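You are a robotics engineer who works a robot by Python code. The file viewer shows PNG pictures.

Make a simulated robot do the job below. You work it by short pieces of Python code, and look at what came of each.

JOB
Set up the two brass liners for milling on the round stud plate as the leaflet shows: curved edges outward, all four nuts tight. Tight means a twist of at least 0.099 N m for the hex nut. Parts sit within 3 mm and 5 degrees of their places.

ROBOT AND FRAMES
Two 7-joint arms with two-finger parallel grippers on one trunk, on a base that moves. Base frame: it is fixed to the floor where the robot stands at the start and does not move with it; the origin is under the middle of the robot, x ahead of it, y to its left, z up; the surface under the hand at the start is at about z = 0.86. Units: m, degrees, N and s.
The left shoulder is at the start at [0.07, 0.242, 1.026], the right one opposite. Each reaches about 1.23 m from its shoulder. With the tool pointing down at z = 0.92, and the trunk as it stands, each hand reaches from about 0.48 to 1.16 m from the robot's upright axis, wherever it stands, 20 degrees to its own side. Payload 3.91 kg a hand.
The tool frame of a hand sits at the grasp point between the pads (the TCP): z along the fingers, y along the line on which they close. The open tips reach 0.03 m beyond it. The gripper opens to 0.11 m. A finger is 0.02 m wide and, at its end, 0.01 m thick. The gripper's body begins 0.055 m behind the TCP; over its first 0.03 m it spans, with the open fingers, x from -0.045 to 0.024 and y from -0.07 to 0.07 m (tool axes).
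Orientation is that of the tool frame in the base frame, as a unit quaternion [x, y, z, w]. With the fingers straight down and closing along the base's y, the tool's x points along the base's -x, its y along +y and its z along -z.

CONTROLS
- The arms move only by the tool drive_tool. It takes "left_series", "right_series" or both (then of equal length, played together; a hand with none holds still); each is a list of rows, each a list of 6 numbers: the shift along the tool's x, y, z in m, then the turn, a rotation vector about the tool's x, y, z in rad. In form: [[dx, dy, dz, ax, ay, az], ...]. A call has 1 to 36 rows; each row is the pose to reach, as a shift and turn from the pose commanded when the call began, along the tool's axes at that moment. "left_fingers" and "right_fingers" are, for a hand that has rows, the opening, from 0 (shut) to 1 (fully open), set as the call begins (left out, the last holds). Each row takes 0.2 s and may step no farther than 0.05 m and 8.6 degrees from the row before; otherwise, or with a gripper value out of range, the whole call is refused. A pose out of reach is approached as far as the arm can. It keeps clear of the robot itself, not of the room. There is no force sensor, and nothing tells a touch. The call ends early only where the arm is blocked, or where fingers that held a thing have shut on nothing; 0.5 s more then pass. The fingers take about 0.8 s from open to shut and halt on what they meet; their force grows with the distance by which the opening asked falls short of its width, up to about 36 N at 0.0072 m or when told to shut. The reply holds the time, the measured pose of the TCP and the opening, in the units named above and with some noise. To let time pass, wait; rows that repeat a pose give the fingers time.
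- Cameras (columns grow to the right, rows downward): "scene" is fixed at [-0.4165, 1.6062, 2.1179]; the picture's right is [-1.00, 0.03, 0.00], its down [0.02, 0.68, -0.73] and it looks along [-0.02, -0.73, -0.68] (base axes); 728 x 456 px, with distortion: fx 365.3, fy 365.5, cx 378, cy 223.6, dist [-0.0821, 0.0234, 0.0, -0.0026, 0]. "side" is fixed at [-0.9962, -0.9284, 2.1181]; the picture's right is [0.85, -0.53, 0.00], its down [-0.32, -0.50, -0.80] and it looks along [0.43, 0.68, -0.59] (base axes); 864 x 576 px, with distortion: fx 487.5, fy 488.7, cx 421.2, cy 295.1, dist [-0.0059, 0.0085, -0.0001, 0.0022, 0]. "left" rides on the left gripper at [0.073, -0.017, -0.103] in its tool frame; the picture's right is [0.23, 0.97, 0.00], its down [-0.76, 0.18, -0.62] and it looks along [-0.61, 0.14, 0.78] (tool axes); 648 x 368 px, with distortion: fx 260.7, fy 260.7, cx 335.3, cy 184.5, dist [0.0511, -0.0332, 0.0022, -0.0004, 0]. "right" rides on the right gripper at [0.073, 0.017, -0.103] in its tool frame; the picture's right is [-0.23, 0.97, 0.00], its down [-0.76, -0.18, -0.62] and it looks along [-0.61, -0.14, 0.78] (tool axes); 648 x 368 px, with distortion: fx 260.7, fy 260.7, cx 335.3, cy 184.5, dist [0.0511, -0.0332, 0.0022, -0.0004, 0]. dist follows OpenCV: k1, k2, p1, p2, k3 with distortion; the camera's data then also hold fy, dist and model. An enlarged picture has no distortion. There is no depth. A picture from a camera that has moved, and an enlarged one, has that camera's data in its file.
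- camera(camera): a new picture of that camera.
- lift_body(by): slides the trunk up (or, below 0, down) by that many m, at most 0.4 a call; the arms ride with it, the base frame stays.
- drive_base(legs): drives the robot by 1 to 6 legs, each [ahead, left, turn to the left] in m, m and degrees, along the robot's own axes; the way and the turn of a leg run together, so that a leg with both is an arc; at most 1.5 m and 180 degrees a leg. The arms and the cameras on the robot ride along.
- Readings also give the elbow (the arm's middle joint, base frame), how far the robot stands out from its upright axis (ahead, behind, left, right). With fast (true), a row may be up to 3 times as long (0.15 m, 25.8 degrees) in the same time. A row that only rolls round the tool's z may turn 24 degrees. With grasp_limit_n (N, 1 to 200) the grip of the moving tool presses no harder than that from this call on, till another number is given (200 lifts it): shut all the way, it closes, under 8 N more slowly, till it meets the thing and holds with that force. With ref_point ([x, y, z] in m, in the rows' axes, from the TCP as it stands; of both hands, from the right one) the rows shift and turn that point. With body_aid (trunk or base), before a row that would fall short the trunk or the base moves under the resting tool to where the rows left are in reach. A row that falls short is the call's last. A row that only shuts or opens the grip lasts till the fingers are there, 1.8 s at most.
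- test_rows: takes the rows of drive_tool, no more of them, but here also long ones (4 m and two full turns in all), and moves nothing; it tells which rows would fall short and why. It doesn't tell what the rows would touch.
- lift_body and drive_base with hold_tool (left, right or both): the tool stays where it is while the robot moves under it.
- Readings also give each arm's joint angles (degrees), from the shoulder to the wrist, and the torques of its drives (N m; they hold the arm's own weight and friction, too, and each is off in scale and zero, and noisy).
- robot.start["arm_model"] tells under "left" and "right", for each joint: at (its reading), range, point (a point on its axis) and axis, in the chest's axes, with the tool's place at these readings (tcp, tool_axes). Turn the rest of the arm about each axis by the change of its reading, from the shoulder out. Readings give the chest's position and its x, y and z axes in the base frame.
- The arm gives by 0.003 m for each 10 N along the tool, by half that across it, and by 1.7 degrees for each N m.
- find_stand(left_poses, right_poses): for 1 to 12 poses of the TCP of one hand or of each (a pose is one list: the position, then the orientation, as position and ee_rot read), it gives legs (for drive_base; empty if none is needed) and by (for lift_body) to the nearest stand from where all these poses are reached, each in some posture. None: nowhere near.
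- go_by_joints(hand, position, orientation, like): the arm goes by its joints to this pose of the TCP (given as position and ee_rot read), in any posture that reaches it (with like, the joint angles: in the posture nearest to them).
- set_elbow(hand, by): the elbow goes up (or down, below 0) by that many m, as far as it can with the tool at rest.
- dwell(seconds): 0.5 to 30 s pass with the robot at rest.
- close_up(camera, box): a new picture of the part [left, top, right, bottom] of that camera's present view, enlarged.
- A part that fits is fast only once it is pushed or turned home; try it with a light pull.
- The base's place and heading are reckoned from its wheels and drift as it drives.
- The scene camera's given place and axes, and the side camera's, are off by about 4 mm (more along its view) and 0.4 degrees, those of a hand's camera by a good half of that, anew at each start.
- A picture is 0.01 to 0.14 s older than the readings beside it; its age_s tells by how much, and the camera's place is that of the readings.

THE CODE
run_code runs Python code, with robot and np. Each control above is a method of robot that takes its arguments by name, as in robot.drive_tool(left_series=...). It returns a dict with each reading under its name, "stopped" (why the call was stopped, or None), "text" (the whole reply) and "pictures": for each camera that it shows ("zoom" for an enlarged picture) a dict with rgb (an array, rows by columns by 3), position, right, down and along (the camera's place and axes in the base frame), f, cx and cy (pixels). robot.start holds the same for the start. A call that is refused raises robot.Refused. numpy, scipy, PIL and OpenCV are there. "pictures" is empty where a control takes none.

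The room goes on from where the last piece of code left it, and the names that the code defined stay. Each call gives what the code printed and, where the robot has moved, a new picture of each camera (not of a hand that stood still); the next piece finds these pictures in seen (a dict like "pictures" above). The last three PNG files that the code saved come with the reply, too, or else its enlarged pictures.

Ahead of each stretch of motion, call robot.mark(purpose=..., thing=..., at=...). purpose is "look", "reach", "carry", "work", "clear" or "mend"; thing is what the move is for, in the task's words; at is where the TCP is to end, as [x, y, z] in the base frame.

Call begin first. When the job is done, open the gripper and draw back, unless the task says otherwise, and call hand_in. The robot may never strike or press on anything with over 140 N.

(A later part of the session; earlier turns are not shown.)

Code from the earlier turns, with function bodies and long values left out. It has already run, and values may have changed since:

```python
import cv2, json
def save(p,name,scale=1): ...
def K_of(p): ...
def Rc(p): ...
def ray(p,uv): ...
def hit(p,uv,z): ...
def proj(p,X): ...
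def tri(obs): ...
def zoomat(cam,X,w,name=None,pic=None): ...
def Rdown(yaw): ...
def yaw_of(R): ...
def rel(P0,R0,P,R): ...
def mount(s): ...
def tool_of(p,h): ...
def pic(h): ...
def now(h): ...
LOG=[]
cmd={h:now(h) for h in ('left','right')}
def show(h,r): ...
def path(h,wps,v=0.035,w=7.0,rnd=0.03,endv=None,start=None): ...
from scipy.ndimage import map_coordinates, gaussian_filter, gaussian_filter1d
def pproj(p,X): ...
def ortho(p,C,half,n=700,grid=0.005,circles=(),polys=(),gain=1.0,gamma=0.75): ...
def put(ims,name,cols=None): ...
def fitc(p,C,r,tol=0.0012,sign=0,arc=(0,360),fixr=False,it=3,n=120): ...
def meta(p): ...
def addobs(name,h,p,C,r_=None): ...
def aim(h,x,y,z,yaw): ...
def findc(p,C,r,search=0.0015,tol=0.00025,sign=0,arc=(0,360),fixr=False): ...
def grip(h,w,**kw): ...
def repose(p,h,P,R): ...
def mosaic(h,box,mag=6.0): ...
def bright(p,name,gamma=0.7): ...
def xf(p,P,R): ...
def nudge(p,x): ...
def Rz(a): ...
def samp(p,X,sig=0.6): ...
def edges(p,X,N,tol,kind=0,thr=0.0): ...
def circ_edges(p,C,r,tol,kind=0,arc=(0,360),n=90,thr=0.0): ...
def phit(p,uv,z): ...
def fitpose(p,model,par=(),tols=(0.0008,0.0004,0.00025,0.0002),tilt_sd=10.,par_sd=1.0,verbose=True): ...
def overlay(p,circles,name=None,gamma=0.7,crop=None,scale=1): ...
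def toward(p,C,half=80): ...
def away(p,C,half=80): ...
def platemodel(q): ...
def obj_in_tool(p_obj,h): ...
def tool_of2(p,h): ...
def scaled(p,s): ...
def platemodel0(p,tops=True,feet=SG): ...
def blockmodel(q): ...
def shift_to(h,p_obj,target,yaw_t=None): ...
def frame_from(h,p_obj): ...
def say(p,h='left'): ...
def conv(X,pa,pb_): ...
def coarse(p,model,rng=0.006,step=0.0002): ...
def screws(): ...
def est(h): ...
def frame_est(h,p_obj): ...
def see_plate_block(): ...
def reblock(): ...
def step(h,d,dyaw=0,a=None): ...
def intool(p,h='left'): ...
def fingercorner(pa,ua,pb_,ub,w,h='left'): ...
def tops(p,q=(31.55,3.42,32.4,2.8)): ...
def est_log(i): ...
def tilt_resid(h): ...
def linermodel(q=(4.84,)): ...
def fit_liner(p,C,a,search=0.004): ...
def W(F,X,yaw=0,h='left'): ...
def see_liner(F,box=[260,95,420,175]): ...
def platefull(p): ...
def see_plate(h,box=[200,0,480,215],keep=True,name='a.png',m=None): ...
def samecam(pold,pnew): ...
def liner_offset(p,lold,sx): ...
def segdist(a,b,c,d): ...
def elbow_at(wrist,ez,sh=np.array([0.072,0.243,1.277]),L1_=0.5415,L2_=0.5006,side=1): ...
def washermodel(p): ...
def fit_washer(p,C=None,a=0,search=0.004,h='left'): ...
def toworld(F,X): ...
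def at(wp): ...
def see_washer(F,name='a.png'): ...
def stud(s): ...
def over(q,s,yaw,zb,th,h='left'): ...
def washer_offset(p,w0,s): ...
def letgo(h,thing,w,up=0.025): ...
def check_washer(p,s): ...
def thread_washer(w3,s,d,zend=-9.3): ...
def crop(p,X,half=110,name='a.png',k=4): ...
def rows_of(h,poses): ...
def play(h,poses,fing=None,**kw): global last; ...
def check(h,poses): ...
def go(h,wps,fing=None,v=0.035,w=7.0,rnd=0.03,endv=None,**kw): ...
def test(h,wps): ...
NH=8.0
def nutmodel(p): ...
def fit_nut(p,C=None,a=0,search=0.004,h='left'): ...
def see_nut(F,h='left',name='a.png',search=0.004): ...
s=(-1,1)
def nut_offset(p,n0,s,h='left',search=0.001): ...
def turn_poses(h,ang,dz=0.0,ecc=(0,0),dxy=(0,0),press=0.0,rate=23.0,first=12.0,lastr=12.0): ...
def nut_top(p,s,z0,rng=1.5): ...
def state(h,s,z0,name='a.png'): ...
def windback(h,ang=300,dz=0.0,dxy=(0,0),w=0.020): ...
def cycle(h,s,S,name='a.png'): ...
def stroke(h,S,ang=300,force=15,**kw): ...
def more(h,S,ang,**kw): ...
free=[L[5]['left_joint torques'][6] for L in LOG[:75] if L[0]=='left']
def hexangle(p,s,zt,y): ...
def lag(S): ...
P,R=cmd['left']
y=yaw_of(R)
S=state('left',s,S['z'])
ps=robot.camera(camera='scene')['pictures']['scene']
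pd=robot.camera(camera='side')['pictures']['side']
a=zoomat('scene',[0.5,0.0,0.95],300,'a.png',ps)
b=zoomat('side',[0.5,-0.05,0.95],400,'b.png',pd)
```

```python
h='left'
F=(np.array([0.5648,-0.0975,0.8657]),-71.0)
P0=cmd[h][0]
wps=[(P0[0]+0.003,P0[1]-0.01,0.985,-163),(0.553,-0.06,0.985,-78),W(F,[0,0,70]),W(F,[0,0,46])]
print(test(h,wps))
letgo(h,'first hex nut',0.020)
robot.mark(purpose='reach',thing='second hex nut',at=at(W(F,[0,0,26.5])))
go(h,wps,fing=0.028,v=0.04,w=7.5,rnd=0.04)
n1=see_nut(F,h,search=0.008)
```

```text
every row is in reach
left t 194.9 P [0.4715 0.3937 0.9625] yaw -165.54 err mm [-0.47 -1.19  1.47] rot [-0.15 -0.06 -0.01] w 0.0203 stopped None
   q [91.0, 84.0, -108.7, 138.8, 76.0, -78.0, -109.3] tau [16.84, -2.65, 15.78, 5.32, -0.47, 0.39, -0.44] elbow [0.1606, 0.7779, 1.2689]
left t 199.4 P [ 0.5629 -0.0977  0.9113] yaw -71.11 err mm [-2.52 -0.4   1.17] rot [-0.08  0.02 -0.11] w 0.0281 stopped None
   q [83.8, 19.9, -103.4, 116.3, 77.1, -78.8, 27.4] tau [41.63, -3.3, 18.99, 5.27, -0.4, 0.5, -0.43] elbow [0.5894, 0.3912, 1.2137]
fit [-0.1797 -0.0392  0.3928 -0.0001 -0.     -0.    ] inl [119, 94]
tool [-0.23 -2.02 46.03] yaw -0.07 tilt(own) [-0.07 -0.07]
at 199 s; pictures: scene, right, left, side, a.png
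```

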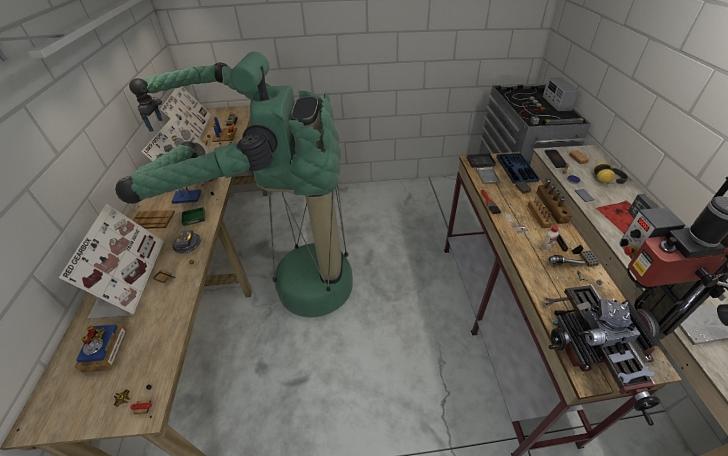

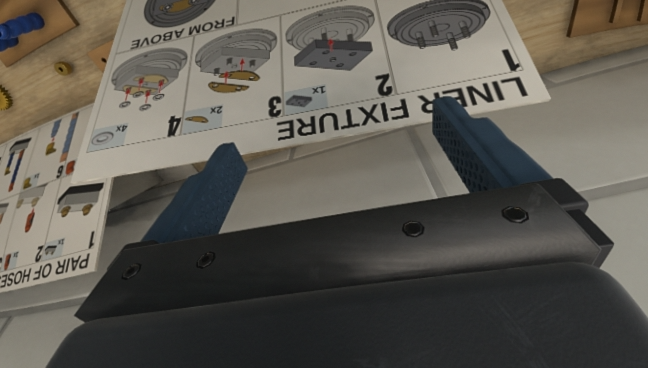

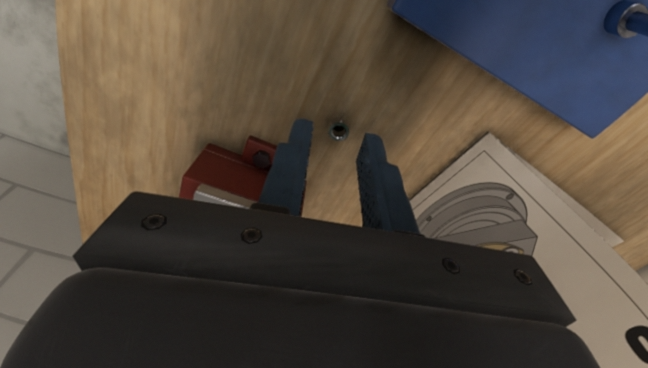

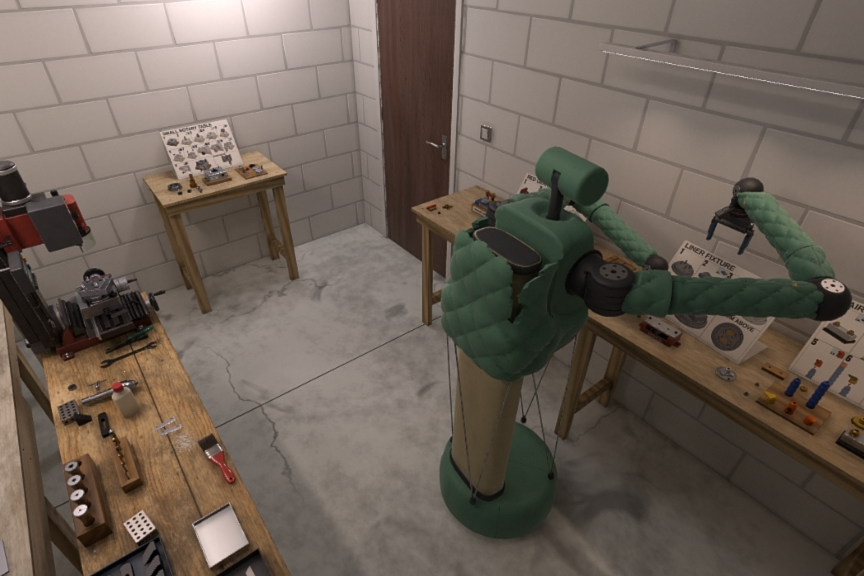

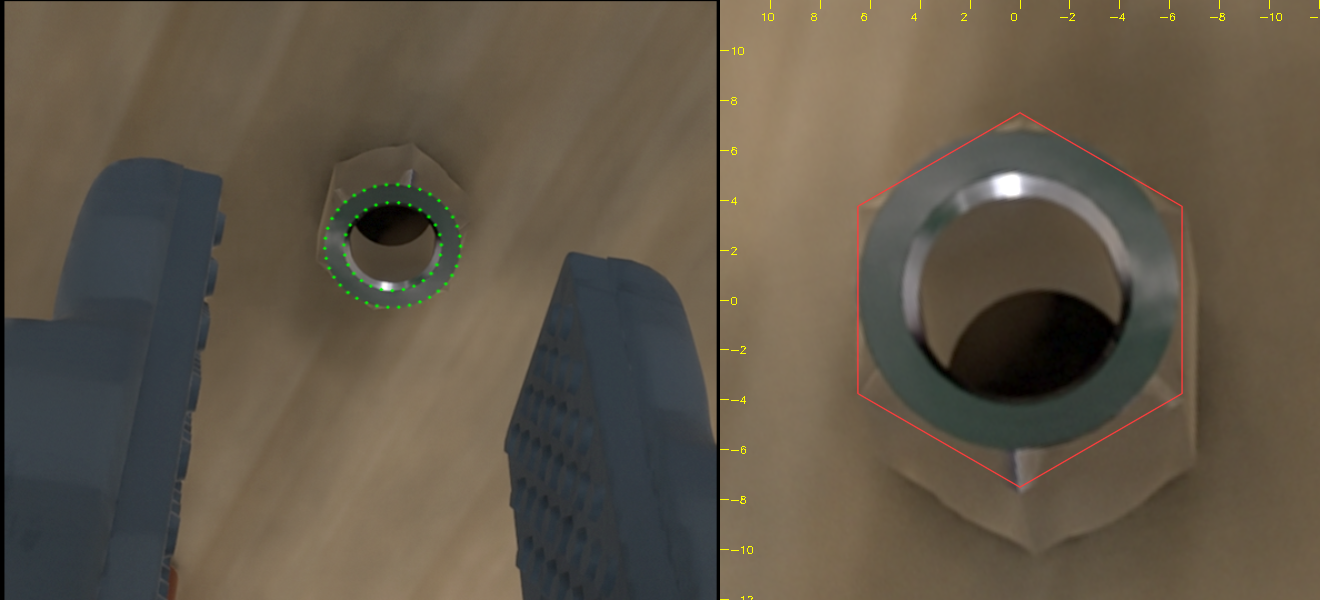

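```python
F=frame_est(h,n1); print(F)
go(h,[shift_to(h,n1,[0,-0.3,0.040],0),shift_to(h,n1,[0,-0.3,0.0268],0)],fing=0.022,v=0.012,endv=0.004)
n2=see_nut(F,h)
```

```text
(array([ 0.5653, -0.0972,  0.8653]), np.float64(-70.99995605728635))
left t 205.2 P [ 0.2828 -0.1952  0.8916] yaw -71.07 err mm [-1.09 -0.33  0.72] rot [ 0.01  0.01 -0.14] w 0.0226 stopped None
   q [75.9, -1.6, -107.5, 129.0, 67.8, -86.3, 62.6] tau [33.86, -6.53, 16.59, 8.07, -0.47, 0.51, -0.42] elbow [0.5919, 0.1898, 1.1356]
fit [0. 0. 0. 0. 0. 0.] inl [0, 0]
tool [   4.69 -295.48   26.29] yaw -0.05 tilt(own) [-0.03  0.05]
at 205 s; pictures: scene, left, side, a.png
```

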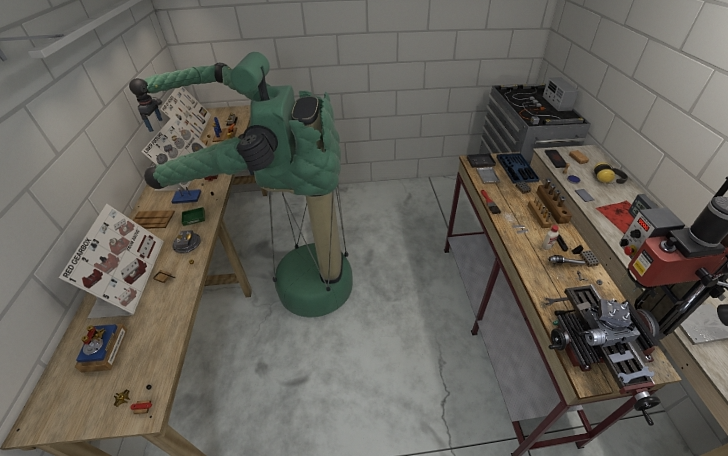

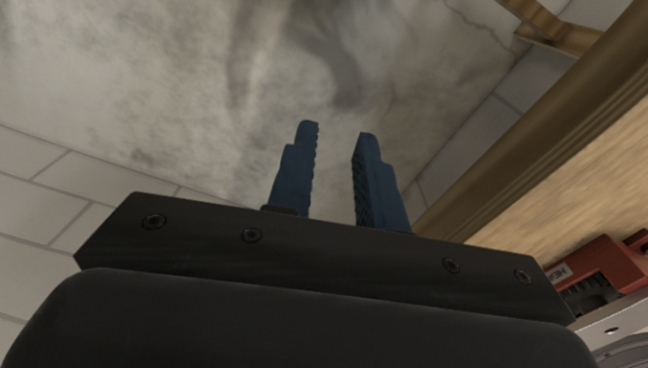

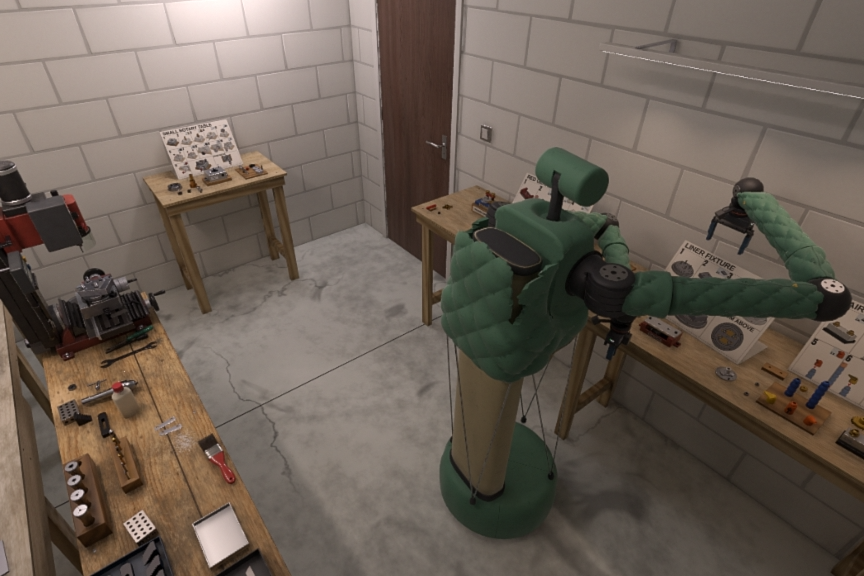

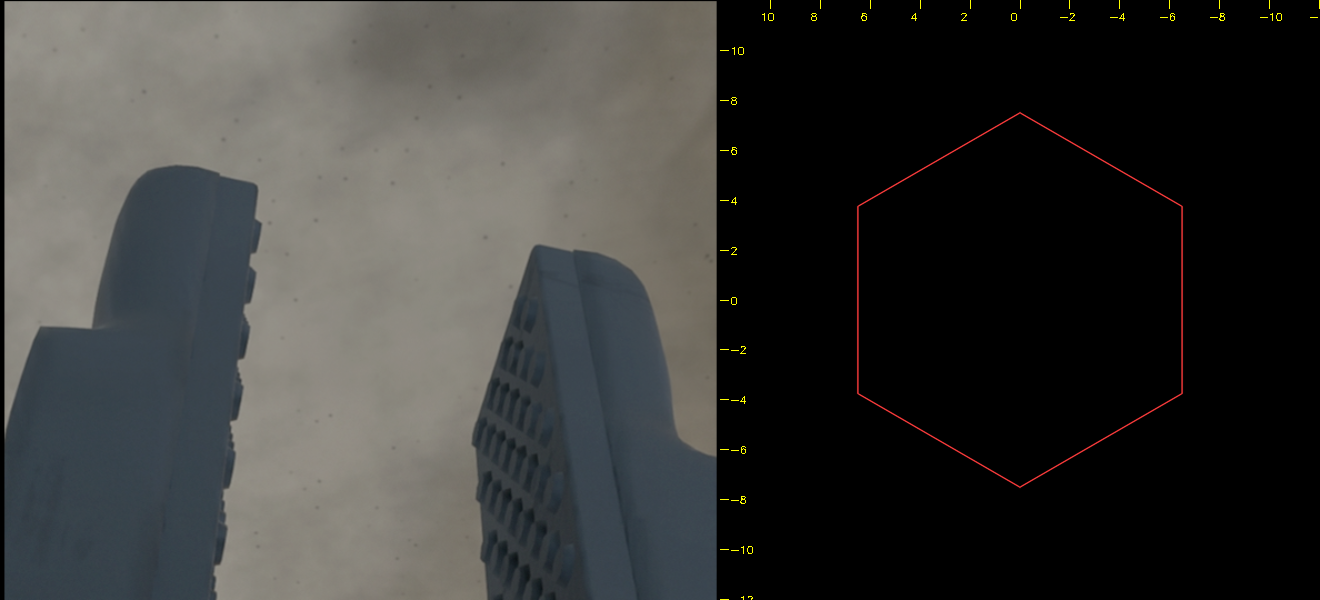

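```python
a2=zoomat('scene',[0.5,0.0,0.95],300,None,ps); b2=zoomat('side',[0.5,-0.05,0.95],400,None,pd)
def cr(p,X,w=110,hh=80,k=3):
    u,v=np.array(pproj(p,np.array(X))).astype(int); return cv2.resize(p['rgb'][v-hh:v+hh,u-w:u+w],None,fx=k,fy=k,interpolation=cv2.INTER_CUBIC)
for p in (a,a2,b,b2):
    for k_ in ('position','right','down','along'): p[k_]=np.array(p[k_])
X=[0.53,-0.17,0.88]
put([cr(a,X),cr(a2,X),cr(b,X),cr(b2,X)],'a.png',2)
put([np.clip(128+2*(cr(a,X).astype(int)-cr(a2,X)),0,255).astype('uint8'),np.clip(128+2*(cr(b,X).astype(int)-cr(b2,X)),0,255).astype('uint8')],'b.png')
```

```text
at 205 s; pictures: a.png, b.png
```

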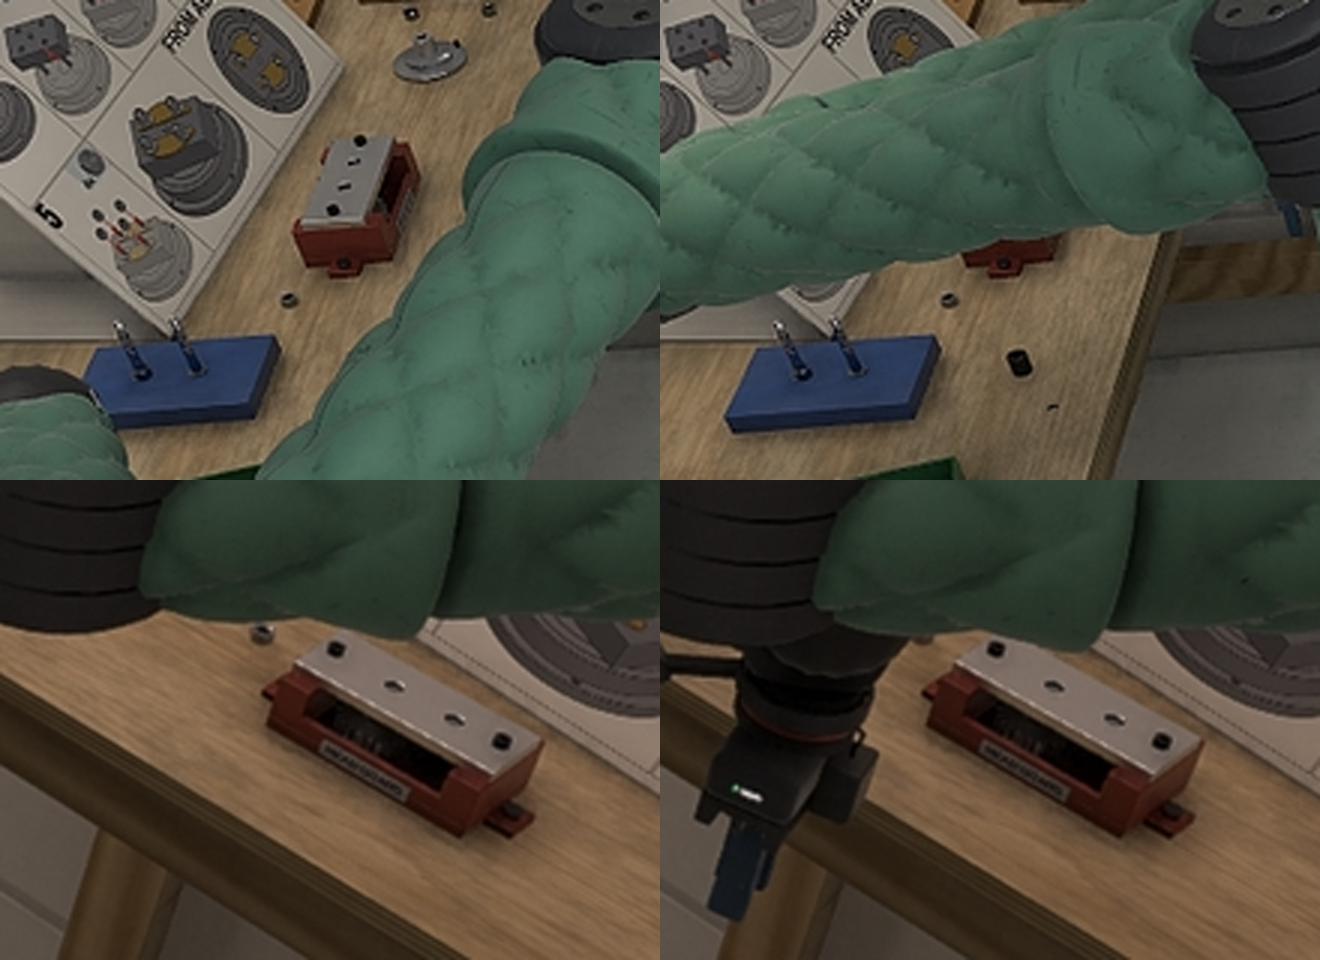

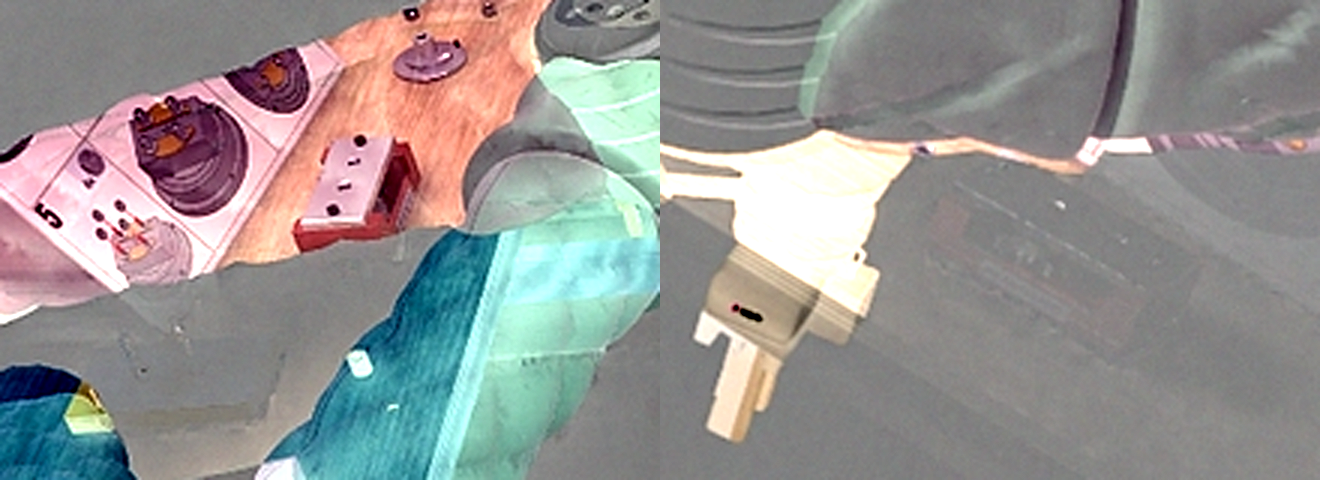

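```python
def shift_to(h,p_obj,target,yaw_t=None):
    """waypoint that takes the tool from its seen pose in an object's frame to target (m) there"""
    P,R=tool_of2(p_obj,h); Pc,Rcm=cmd[h]; yo=yaw_of(R); yc=yaw_of(Rcm)
    d=Rz(yc-yo).apply(np.array(target)-P); dy=0 if yaw_t is None else (yaw_t-yo+180)%360-180
    assert np.linalg.norm(d[:2])<0.025 and abs(d[2])<0.08 and np.linalg.norm(target[:2])<0.005,('units?',d)
    return tuple(Pc+d)+(yc+dy,)
F=(np.array([0.5651,-0.0973,0.8655]),-71.0)
robot.mark(purpose='mend',thing='second hex nut',at=at(W(F,[0,0,40])))
go(h,[(0.33,-0.16,0.955,-71),(0.53,-0.095,0.96,-71),W(F,[0,0,70]),W(F,[0,0,40])],v=0.04,rnd=0.04)
n1=see_nut(F,h,search=0.006)
```

```text
left t 208.0 P [ 0.5653 -0.0953  0.9063] yaw -71.11 err mm [-0.43  1.82  2.38] rot [-0.12  0.08 -0.11] w 0.0226 stopped None
   q [82.5, 20.5, -102.3, 116.3, 76.4, -79.9, 26.8] tau [42.33, -2.33, 18.7, 5.45, -0.52, 0.44, -0.35] elbow [0.5829, 0.3965, 1.1993]
fit [-0.0191  0.0327  0.0037  0.0003  0.0002 -0.0001] inl [114, 83]
tool [-2.87 -0.45 40.64] yaw -0.07 tilt(own) [-0.11 -0.08]
at 208 s; pictures: scene, left, side, a.png
```

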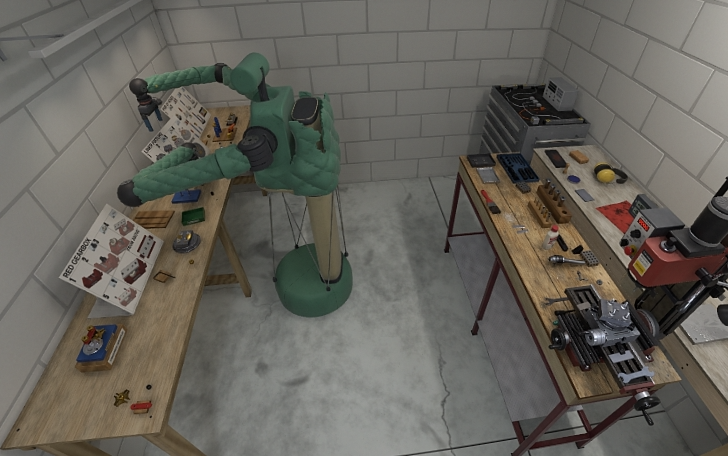

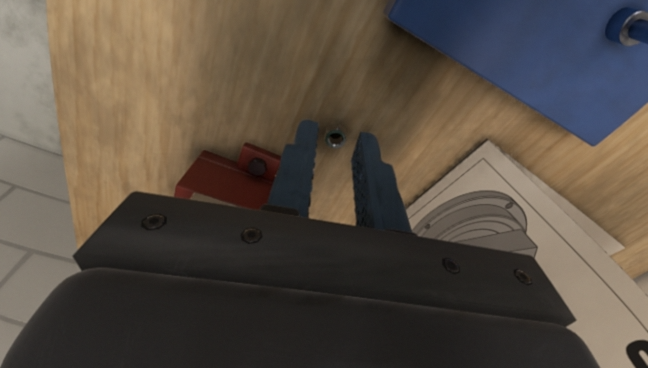

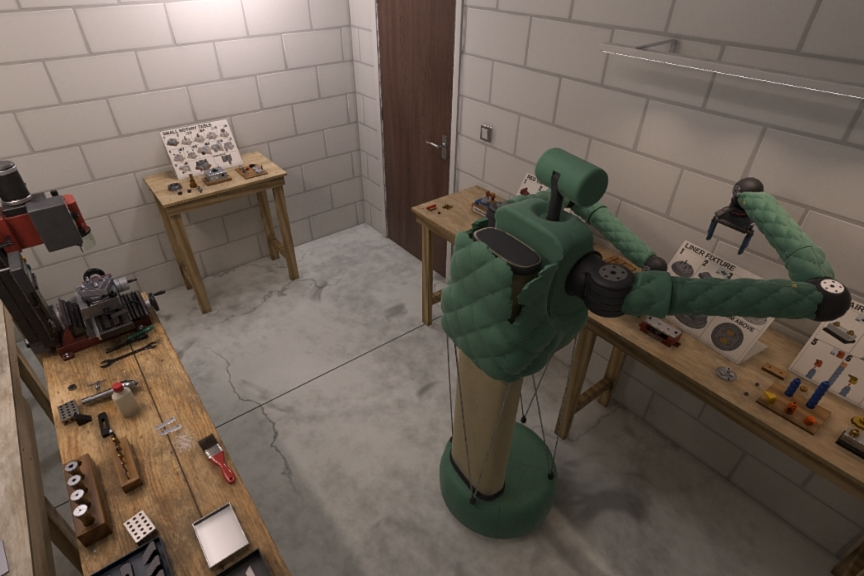

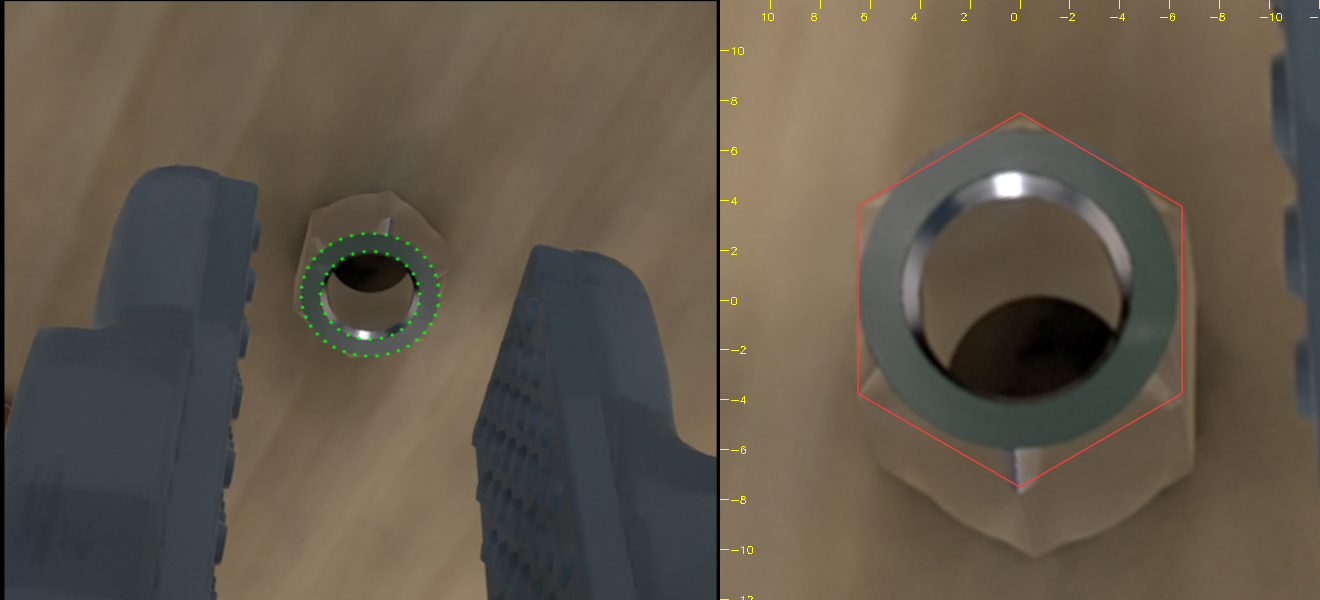

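```python
wp=shift_to(h,n1,np.array([-0.0003,0,0.0268]),0); print(wp)
robot.mark(purpose='reach',thing='second hex nut',at=at(wp))
go(h,[shift_to(h,n1,np.array([-0.0003,0,0.035]),0),wp],v=0.012,endv=0.004)
n2=see_nut(F,h)
```

```text
(np.float64(0.5669675997430198), np.float64(-0.09938047928381247), np.float64(0.8900577917567164), np.float64(-70.92887808359679))
left t 208.8 P [ 0.5669 -0.098   0.894 ] yaw -71.19 err mm [-0.09  1.36  3.99] rot [-0.06  0.03 -0.26] w 0.0226 stopped None
   q [81.6, 20.0, -102.8, 115.3, 75.4, -79.4, 26.5] tau [42.23, -2.74, 18.72, 6.02, -0.51, 0.44, -0.39] elbow [0.5854, 0.3935, 1.1882]
fit [ 0.6229  0.0997 -1.1483  0.0002  0.0006  0.0001] inl [95, 83]
tool [ 1.56  1.18 27.07] yaw -0.11 tilt(own) [-0.05  0.02]
at 209 s; pictures: scene, left, side, a.png
```

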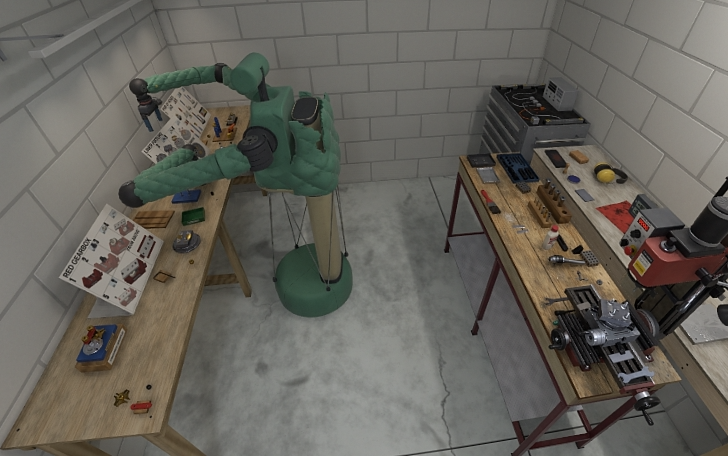

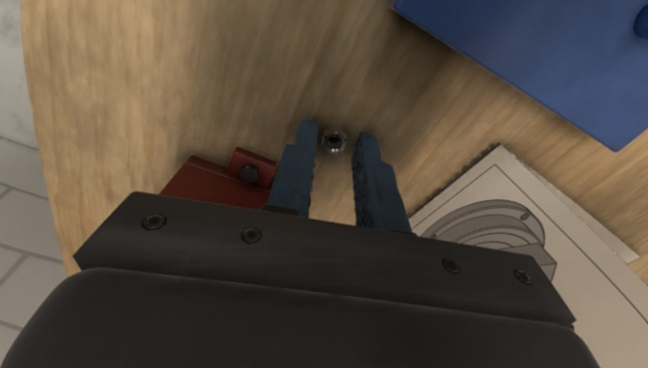

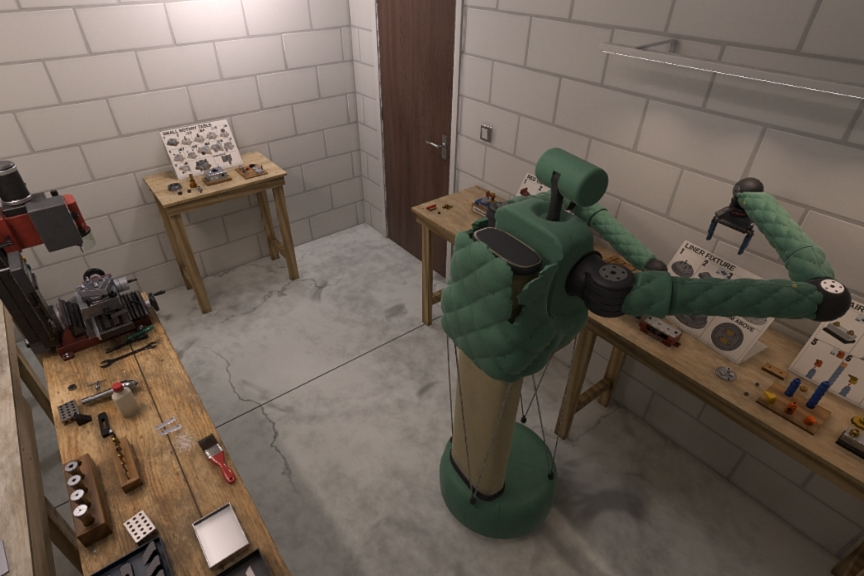

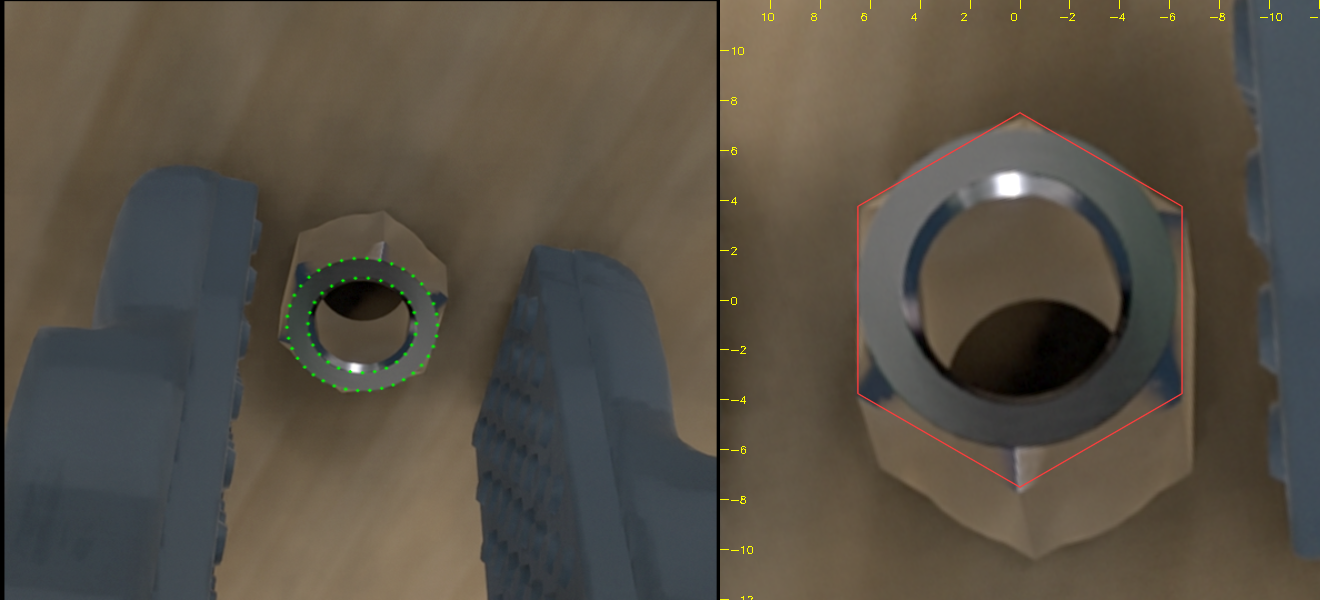

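```python
def nudge_to(h,q,target,gain=0.75):
    T=tool_of2(q,h)[0]; wp=shift_to(h,q,T+gain*(np.array(target)*1e-3-T)); return (np.array(wp[:3]),Rdown(wp[3]))
play(h,[nudge_to(h,n2,[0,0,25.7])])
grip(h,0.0,grasp_limit_n=20)
n4=see_nut(F,h)
```

```text
left t 209.3 P [ 0.5657 -0.0968  0.8912] yaw -71.16 err mm [-0.01  1.79  2.19] rot [-0.04  0.18 -0.23] w 0.0226 stopped None
   q [81.5, 20.1, -102.9, 115.4, 75.3, -79.4, 26.6] tau [41.93, -2.49, 18.8, 5.7, -0.43, 0.49, -0.46] elbow [0.5807, 0.395, 1.1909]
left t 210.5 P [ 0.5648 -0.0971  0.8913] yaw -71.08 err mm [-0.91  1.5   2.31] rot [ 0.1   0.23 -0.15] w 0.0124 stopped None
   q [81.5, 20.0, -103.2, 115.1, 75.2, -79.1, 26.5] tau [41.81, -2.1, 18.83, 5.59, -0.36, 0.48, -0.47] elbow [0.5846, 0.3935, 1.1902]
fit [ 0.4386  0.0966 -0.6421 -0.0002  0.0003 -0.0002] inl [77, 87]
tool [ 1.03  0.14 25.17] yaw -0.06 tilt(own) [-0.11  0.21]
at 210 s; pictures: scene, left, side, a.png
```

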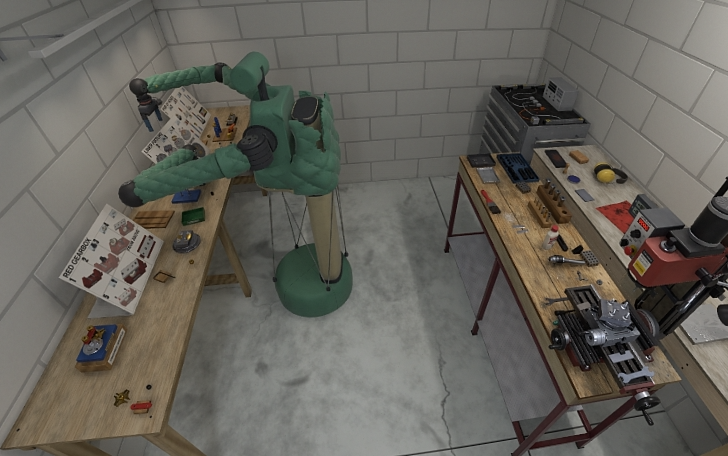

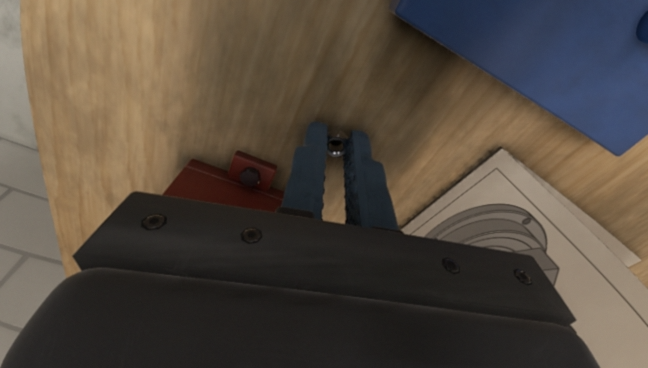

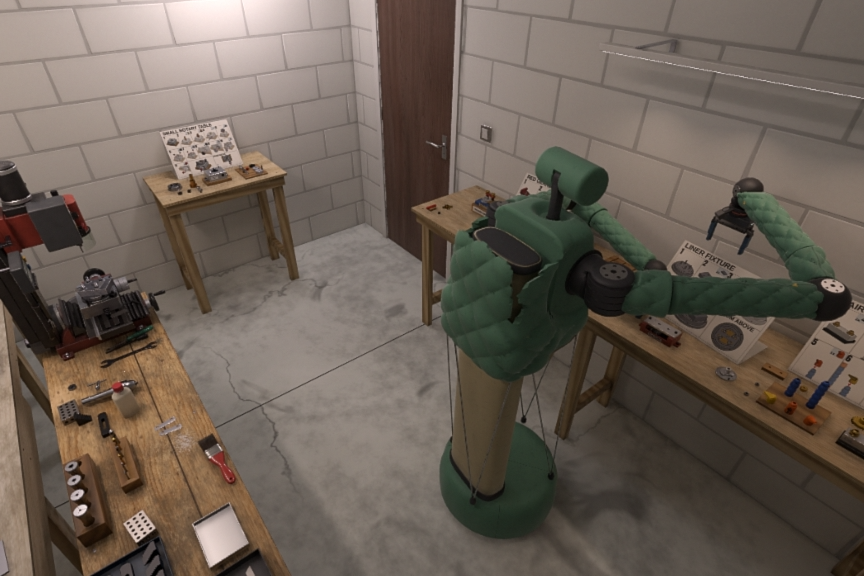

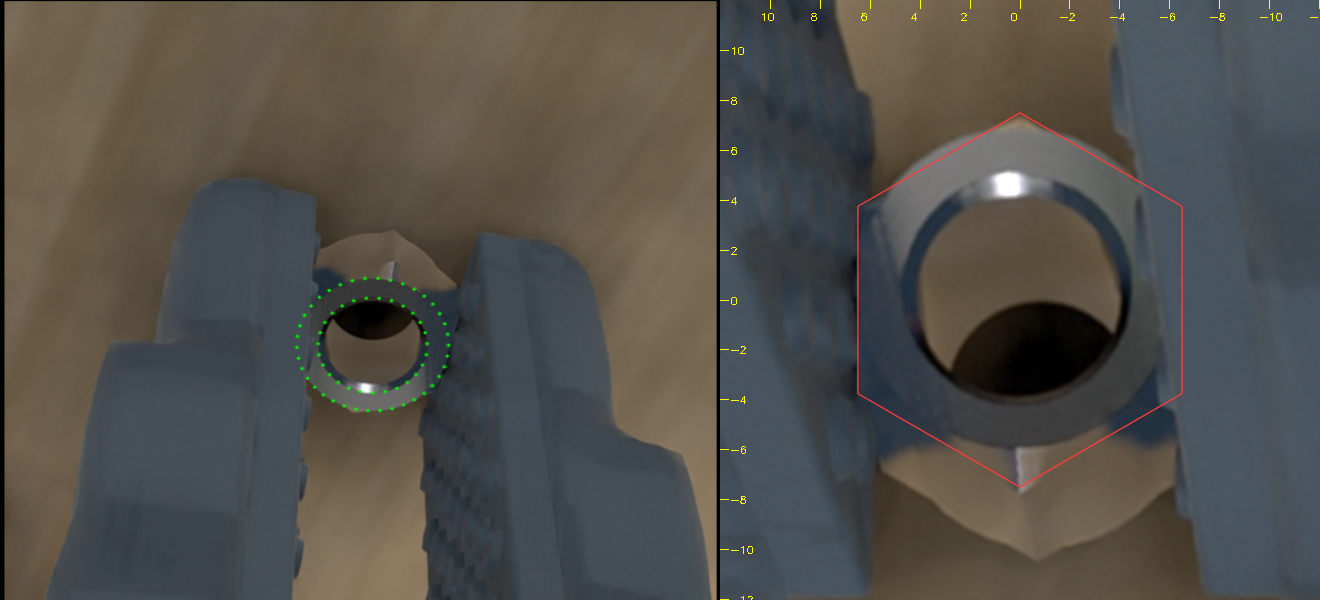

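```python
s=(1,1); Y0=92
P0=cmd[h][0]; o1=over(n4,s,Y0,26,NH,h); o2=over(n4,s,Y0,4.5,NH,h); print(o1,o2)
wps=[(P0[0],P0[1],0.935,-71),(0.548,-0.06,0.985,-58),(o1[0]+0.003,o1[1]-0.025,0.985,o1[3]-8),o1,o2]
robot.mark(purpose='carry',thing='second hex nut',at=at(over(n4,s,Y0,-2.3,NH,h)))
go(h,wps,v=0.04,w=8.0,rnd=0.03)
p=see_plate(h); d=nut_offset(p,n4,s,h)
```

```text
(np.float64(0.5044859051538393), np.float64(0.39949109095375357), np.float64(0.9692961456675483), np.float64(97.46727900999426)) (np.float64(0.5044859051538393), np.float64(0.39949109095375357), np.float64(0.9477961456675483), np.float64(97.46727900999426))
left t 216.5 P [0.5035 0.3994 0.9475] yaw 97.20 err mm [-1.   -0.13 -0.29] rot [-0.02  0.05 -0.26] w 0.0124 stopped None
   q [78.5, 81.8, -96.2, 134.6, 75.8, -78.5, 151.6] tau [18.38, 5.11, 16.62, 5.78, -0.53, 0.48, -0.43] elbow [0.1794, 0.7739, 1.2501]
fit [ 0.1979 -0.0502  0.2803  0.038  -0.05    0.0067] inl [71, 134, 29, 0, 2, 32, 14, 6, 32, 38, 21, 31, 21, 34]
tool [16.11 24.01 68.35] yaw 91.79 tilt(own) [-0.02 -0.03]
offset [-0.7745  0.788   3.1115] slip in hand [-0.0087  0.0418] tilt [0.3182 0.0868] refit [-0.8672  1.1475  2.4873]
at 217 s; pictures: scene, left, side, a.png
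```

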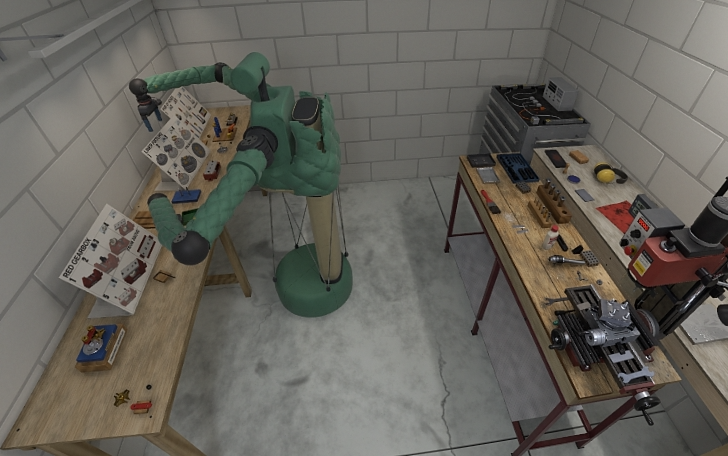

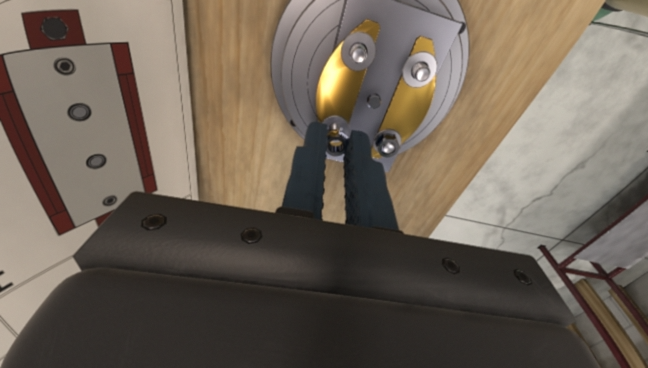

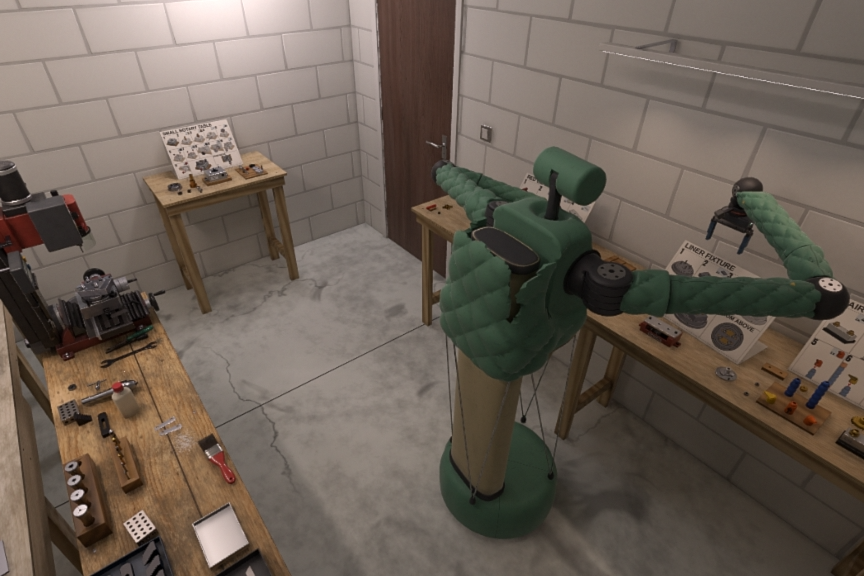

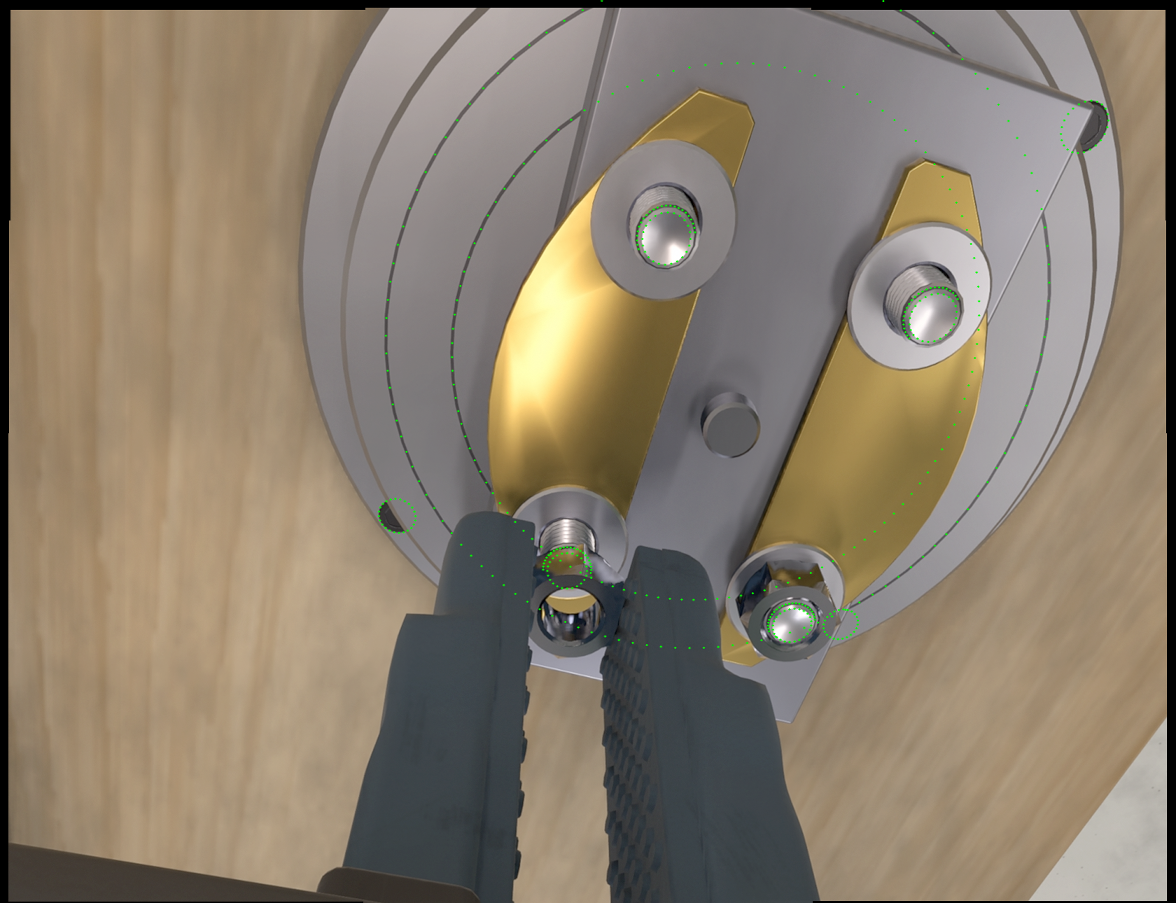

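```python
go(h,[step(h,[0.75*0.8,-0.9*0.7,-2.7])],v=0.004,endv=0.002)
p=see_plate(h,name=None); d=nut_offset(p,n4,s,h); crop(p,stud(s))
```

```text
left t 217.0 P [0.5042 0.3998 0.9466] yaw 97.15 err mm [-0.89  0.86  1.47] rot [ 0.04  0.05 -0.32] w 0.0124 stopped None
   q [78.3, 81.8, -96.3, 134.5, 75.7, -78.4, 151.6] tau [18.16, 4.05, 16.62, 5.37, -0.55, 0.53, -0.39] elbow [0.1805, 0.7721, 1.2506]
fit [-0.0653  0.1182 -0.2172  0.0201 -0.0171  0.0283] inl [73, 134, 25, 0, 5, 31, 3, 13, 29, 39, 21, 32, 19, 34]
tool [15.95 24.04 66.72] yaw 91.78 tilt(own) [-0.03  0.  ]
offset [-0.9258  0.8002  1.4802] slip in hand [-0.0119  0.0381] tilt [0.1518 0.1537] refit [-1.0435  1.1853  0.8198]
at 217 s; pictures: scene, side, a.png
```

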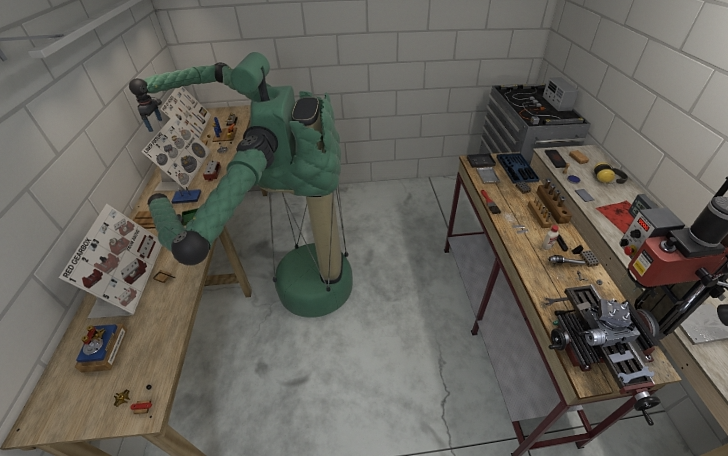

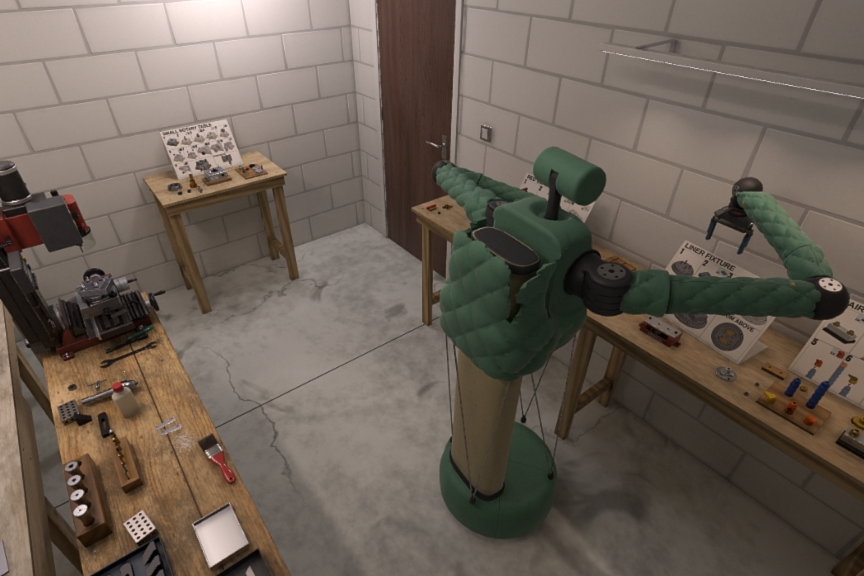

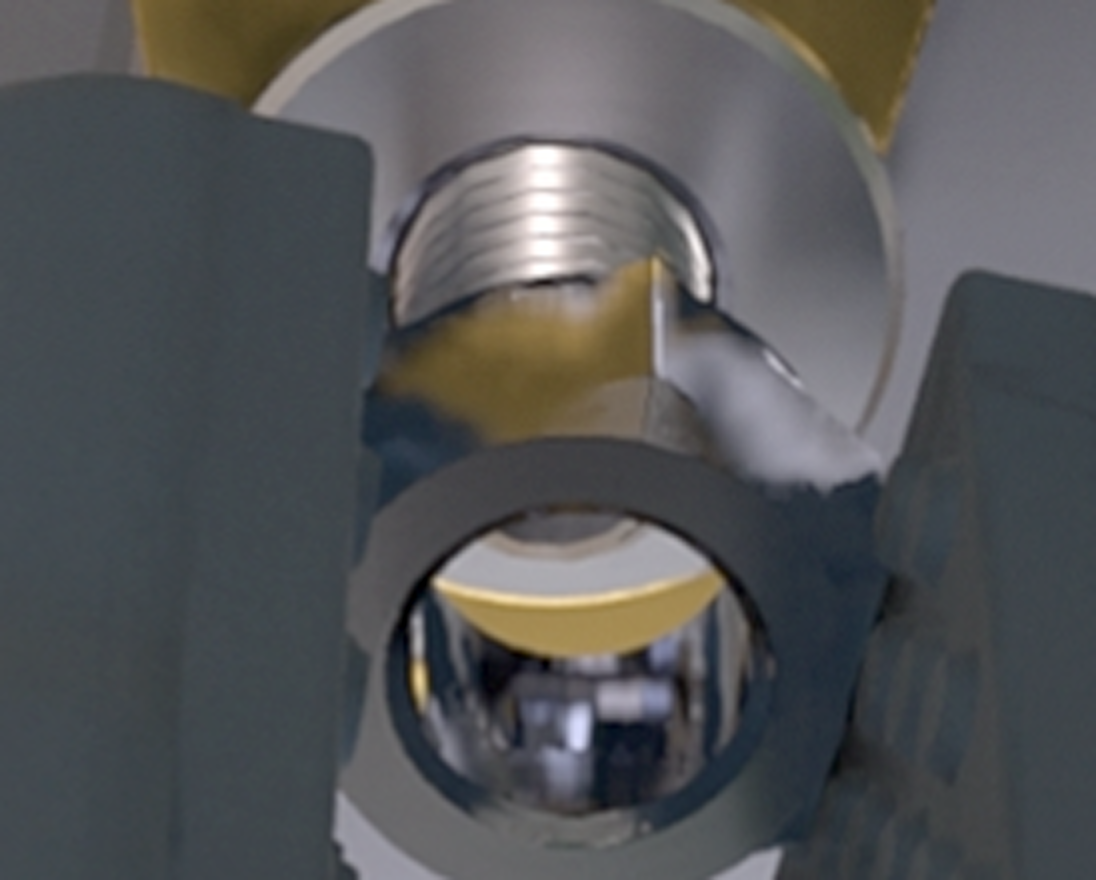

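```python
go(h,[step(h,[0.85,-0.85,-1.0])],v=0.004,endv=0.002)
p=see_plate(h,name=None); d=nut_offset(p,n4,s,h); _=crop(p,stud(s))
```

```text
left t 217.4 P [0.5051 0.398  0.946 ] yaw 97.06 err mm [-0.97 -0.13  1.94] rot [ 0.1   0.03 -0.4 ] w 0.0124 stopped None
   q [78.3, 81.5, -96.3, 134.4, 75.7, -78.4, 151.8] tau [18.26, 4.3, 16.04, 5.35, -0.56, 0.44, -0.39] elbow [0.1831, 0.7714, 1.2481]
fit [-0.0837  0.1403 -0.3232 -0.0445 -0.0383  0.068 ] inl [73, 135, 23, 0, 2, 32, 9, 16, 28, 39, 19, 31, 19, 34]
tool [16.92 22.82 66.08] yaw 91.78 tilt(own) [-0.03 -0.  ]
offset [ 0.042 -0.419  0.837] slip in hand [-0.0135  0.0407] tilt [0.2708 0.1944] refit [-0.0586 -0.0413  0.198 ]
at 217 s; pictures: scene, side, a.png
```

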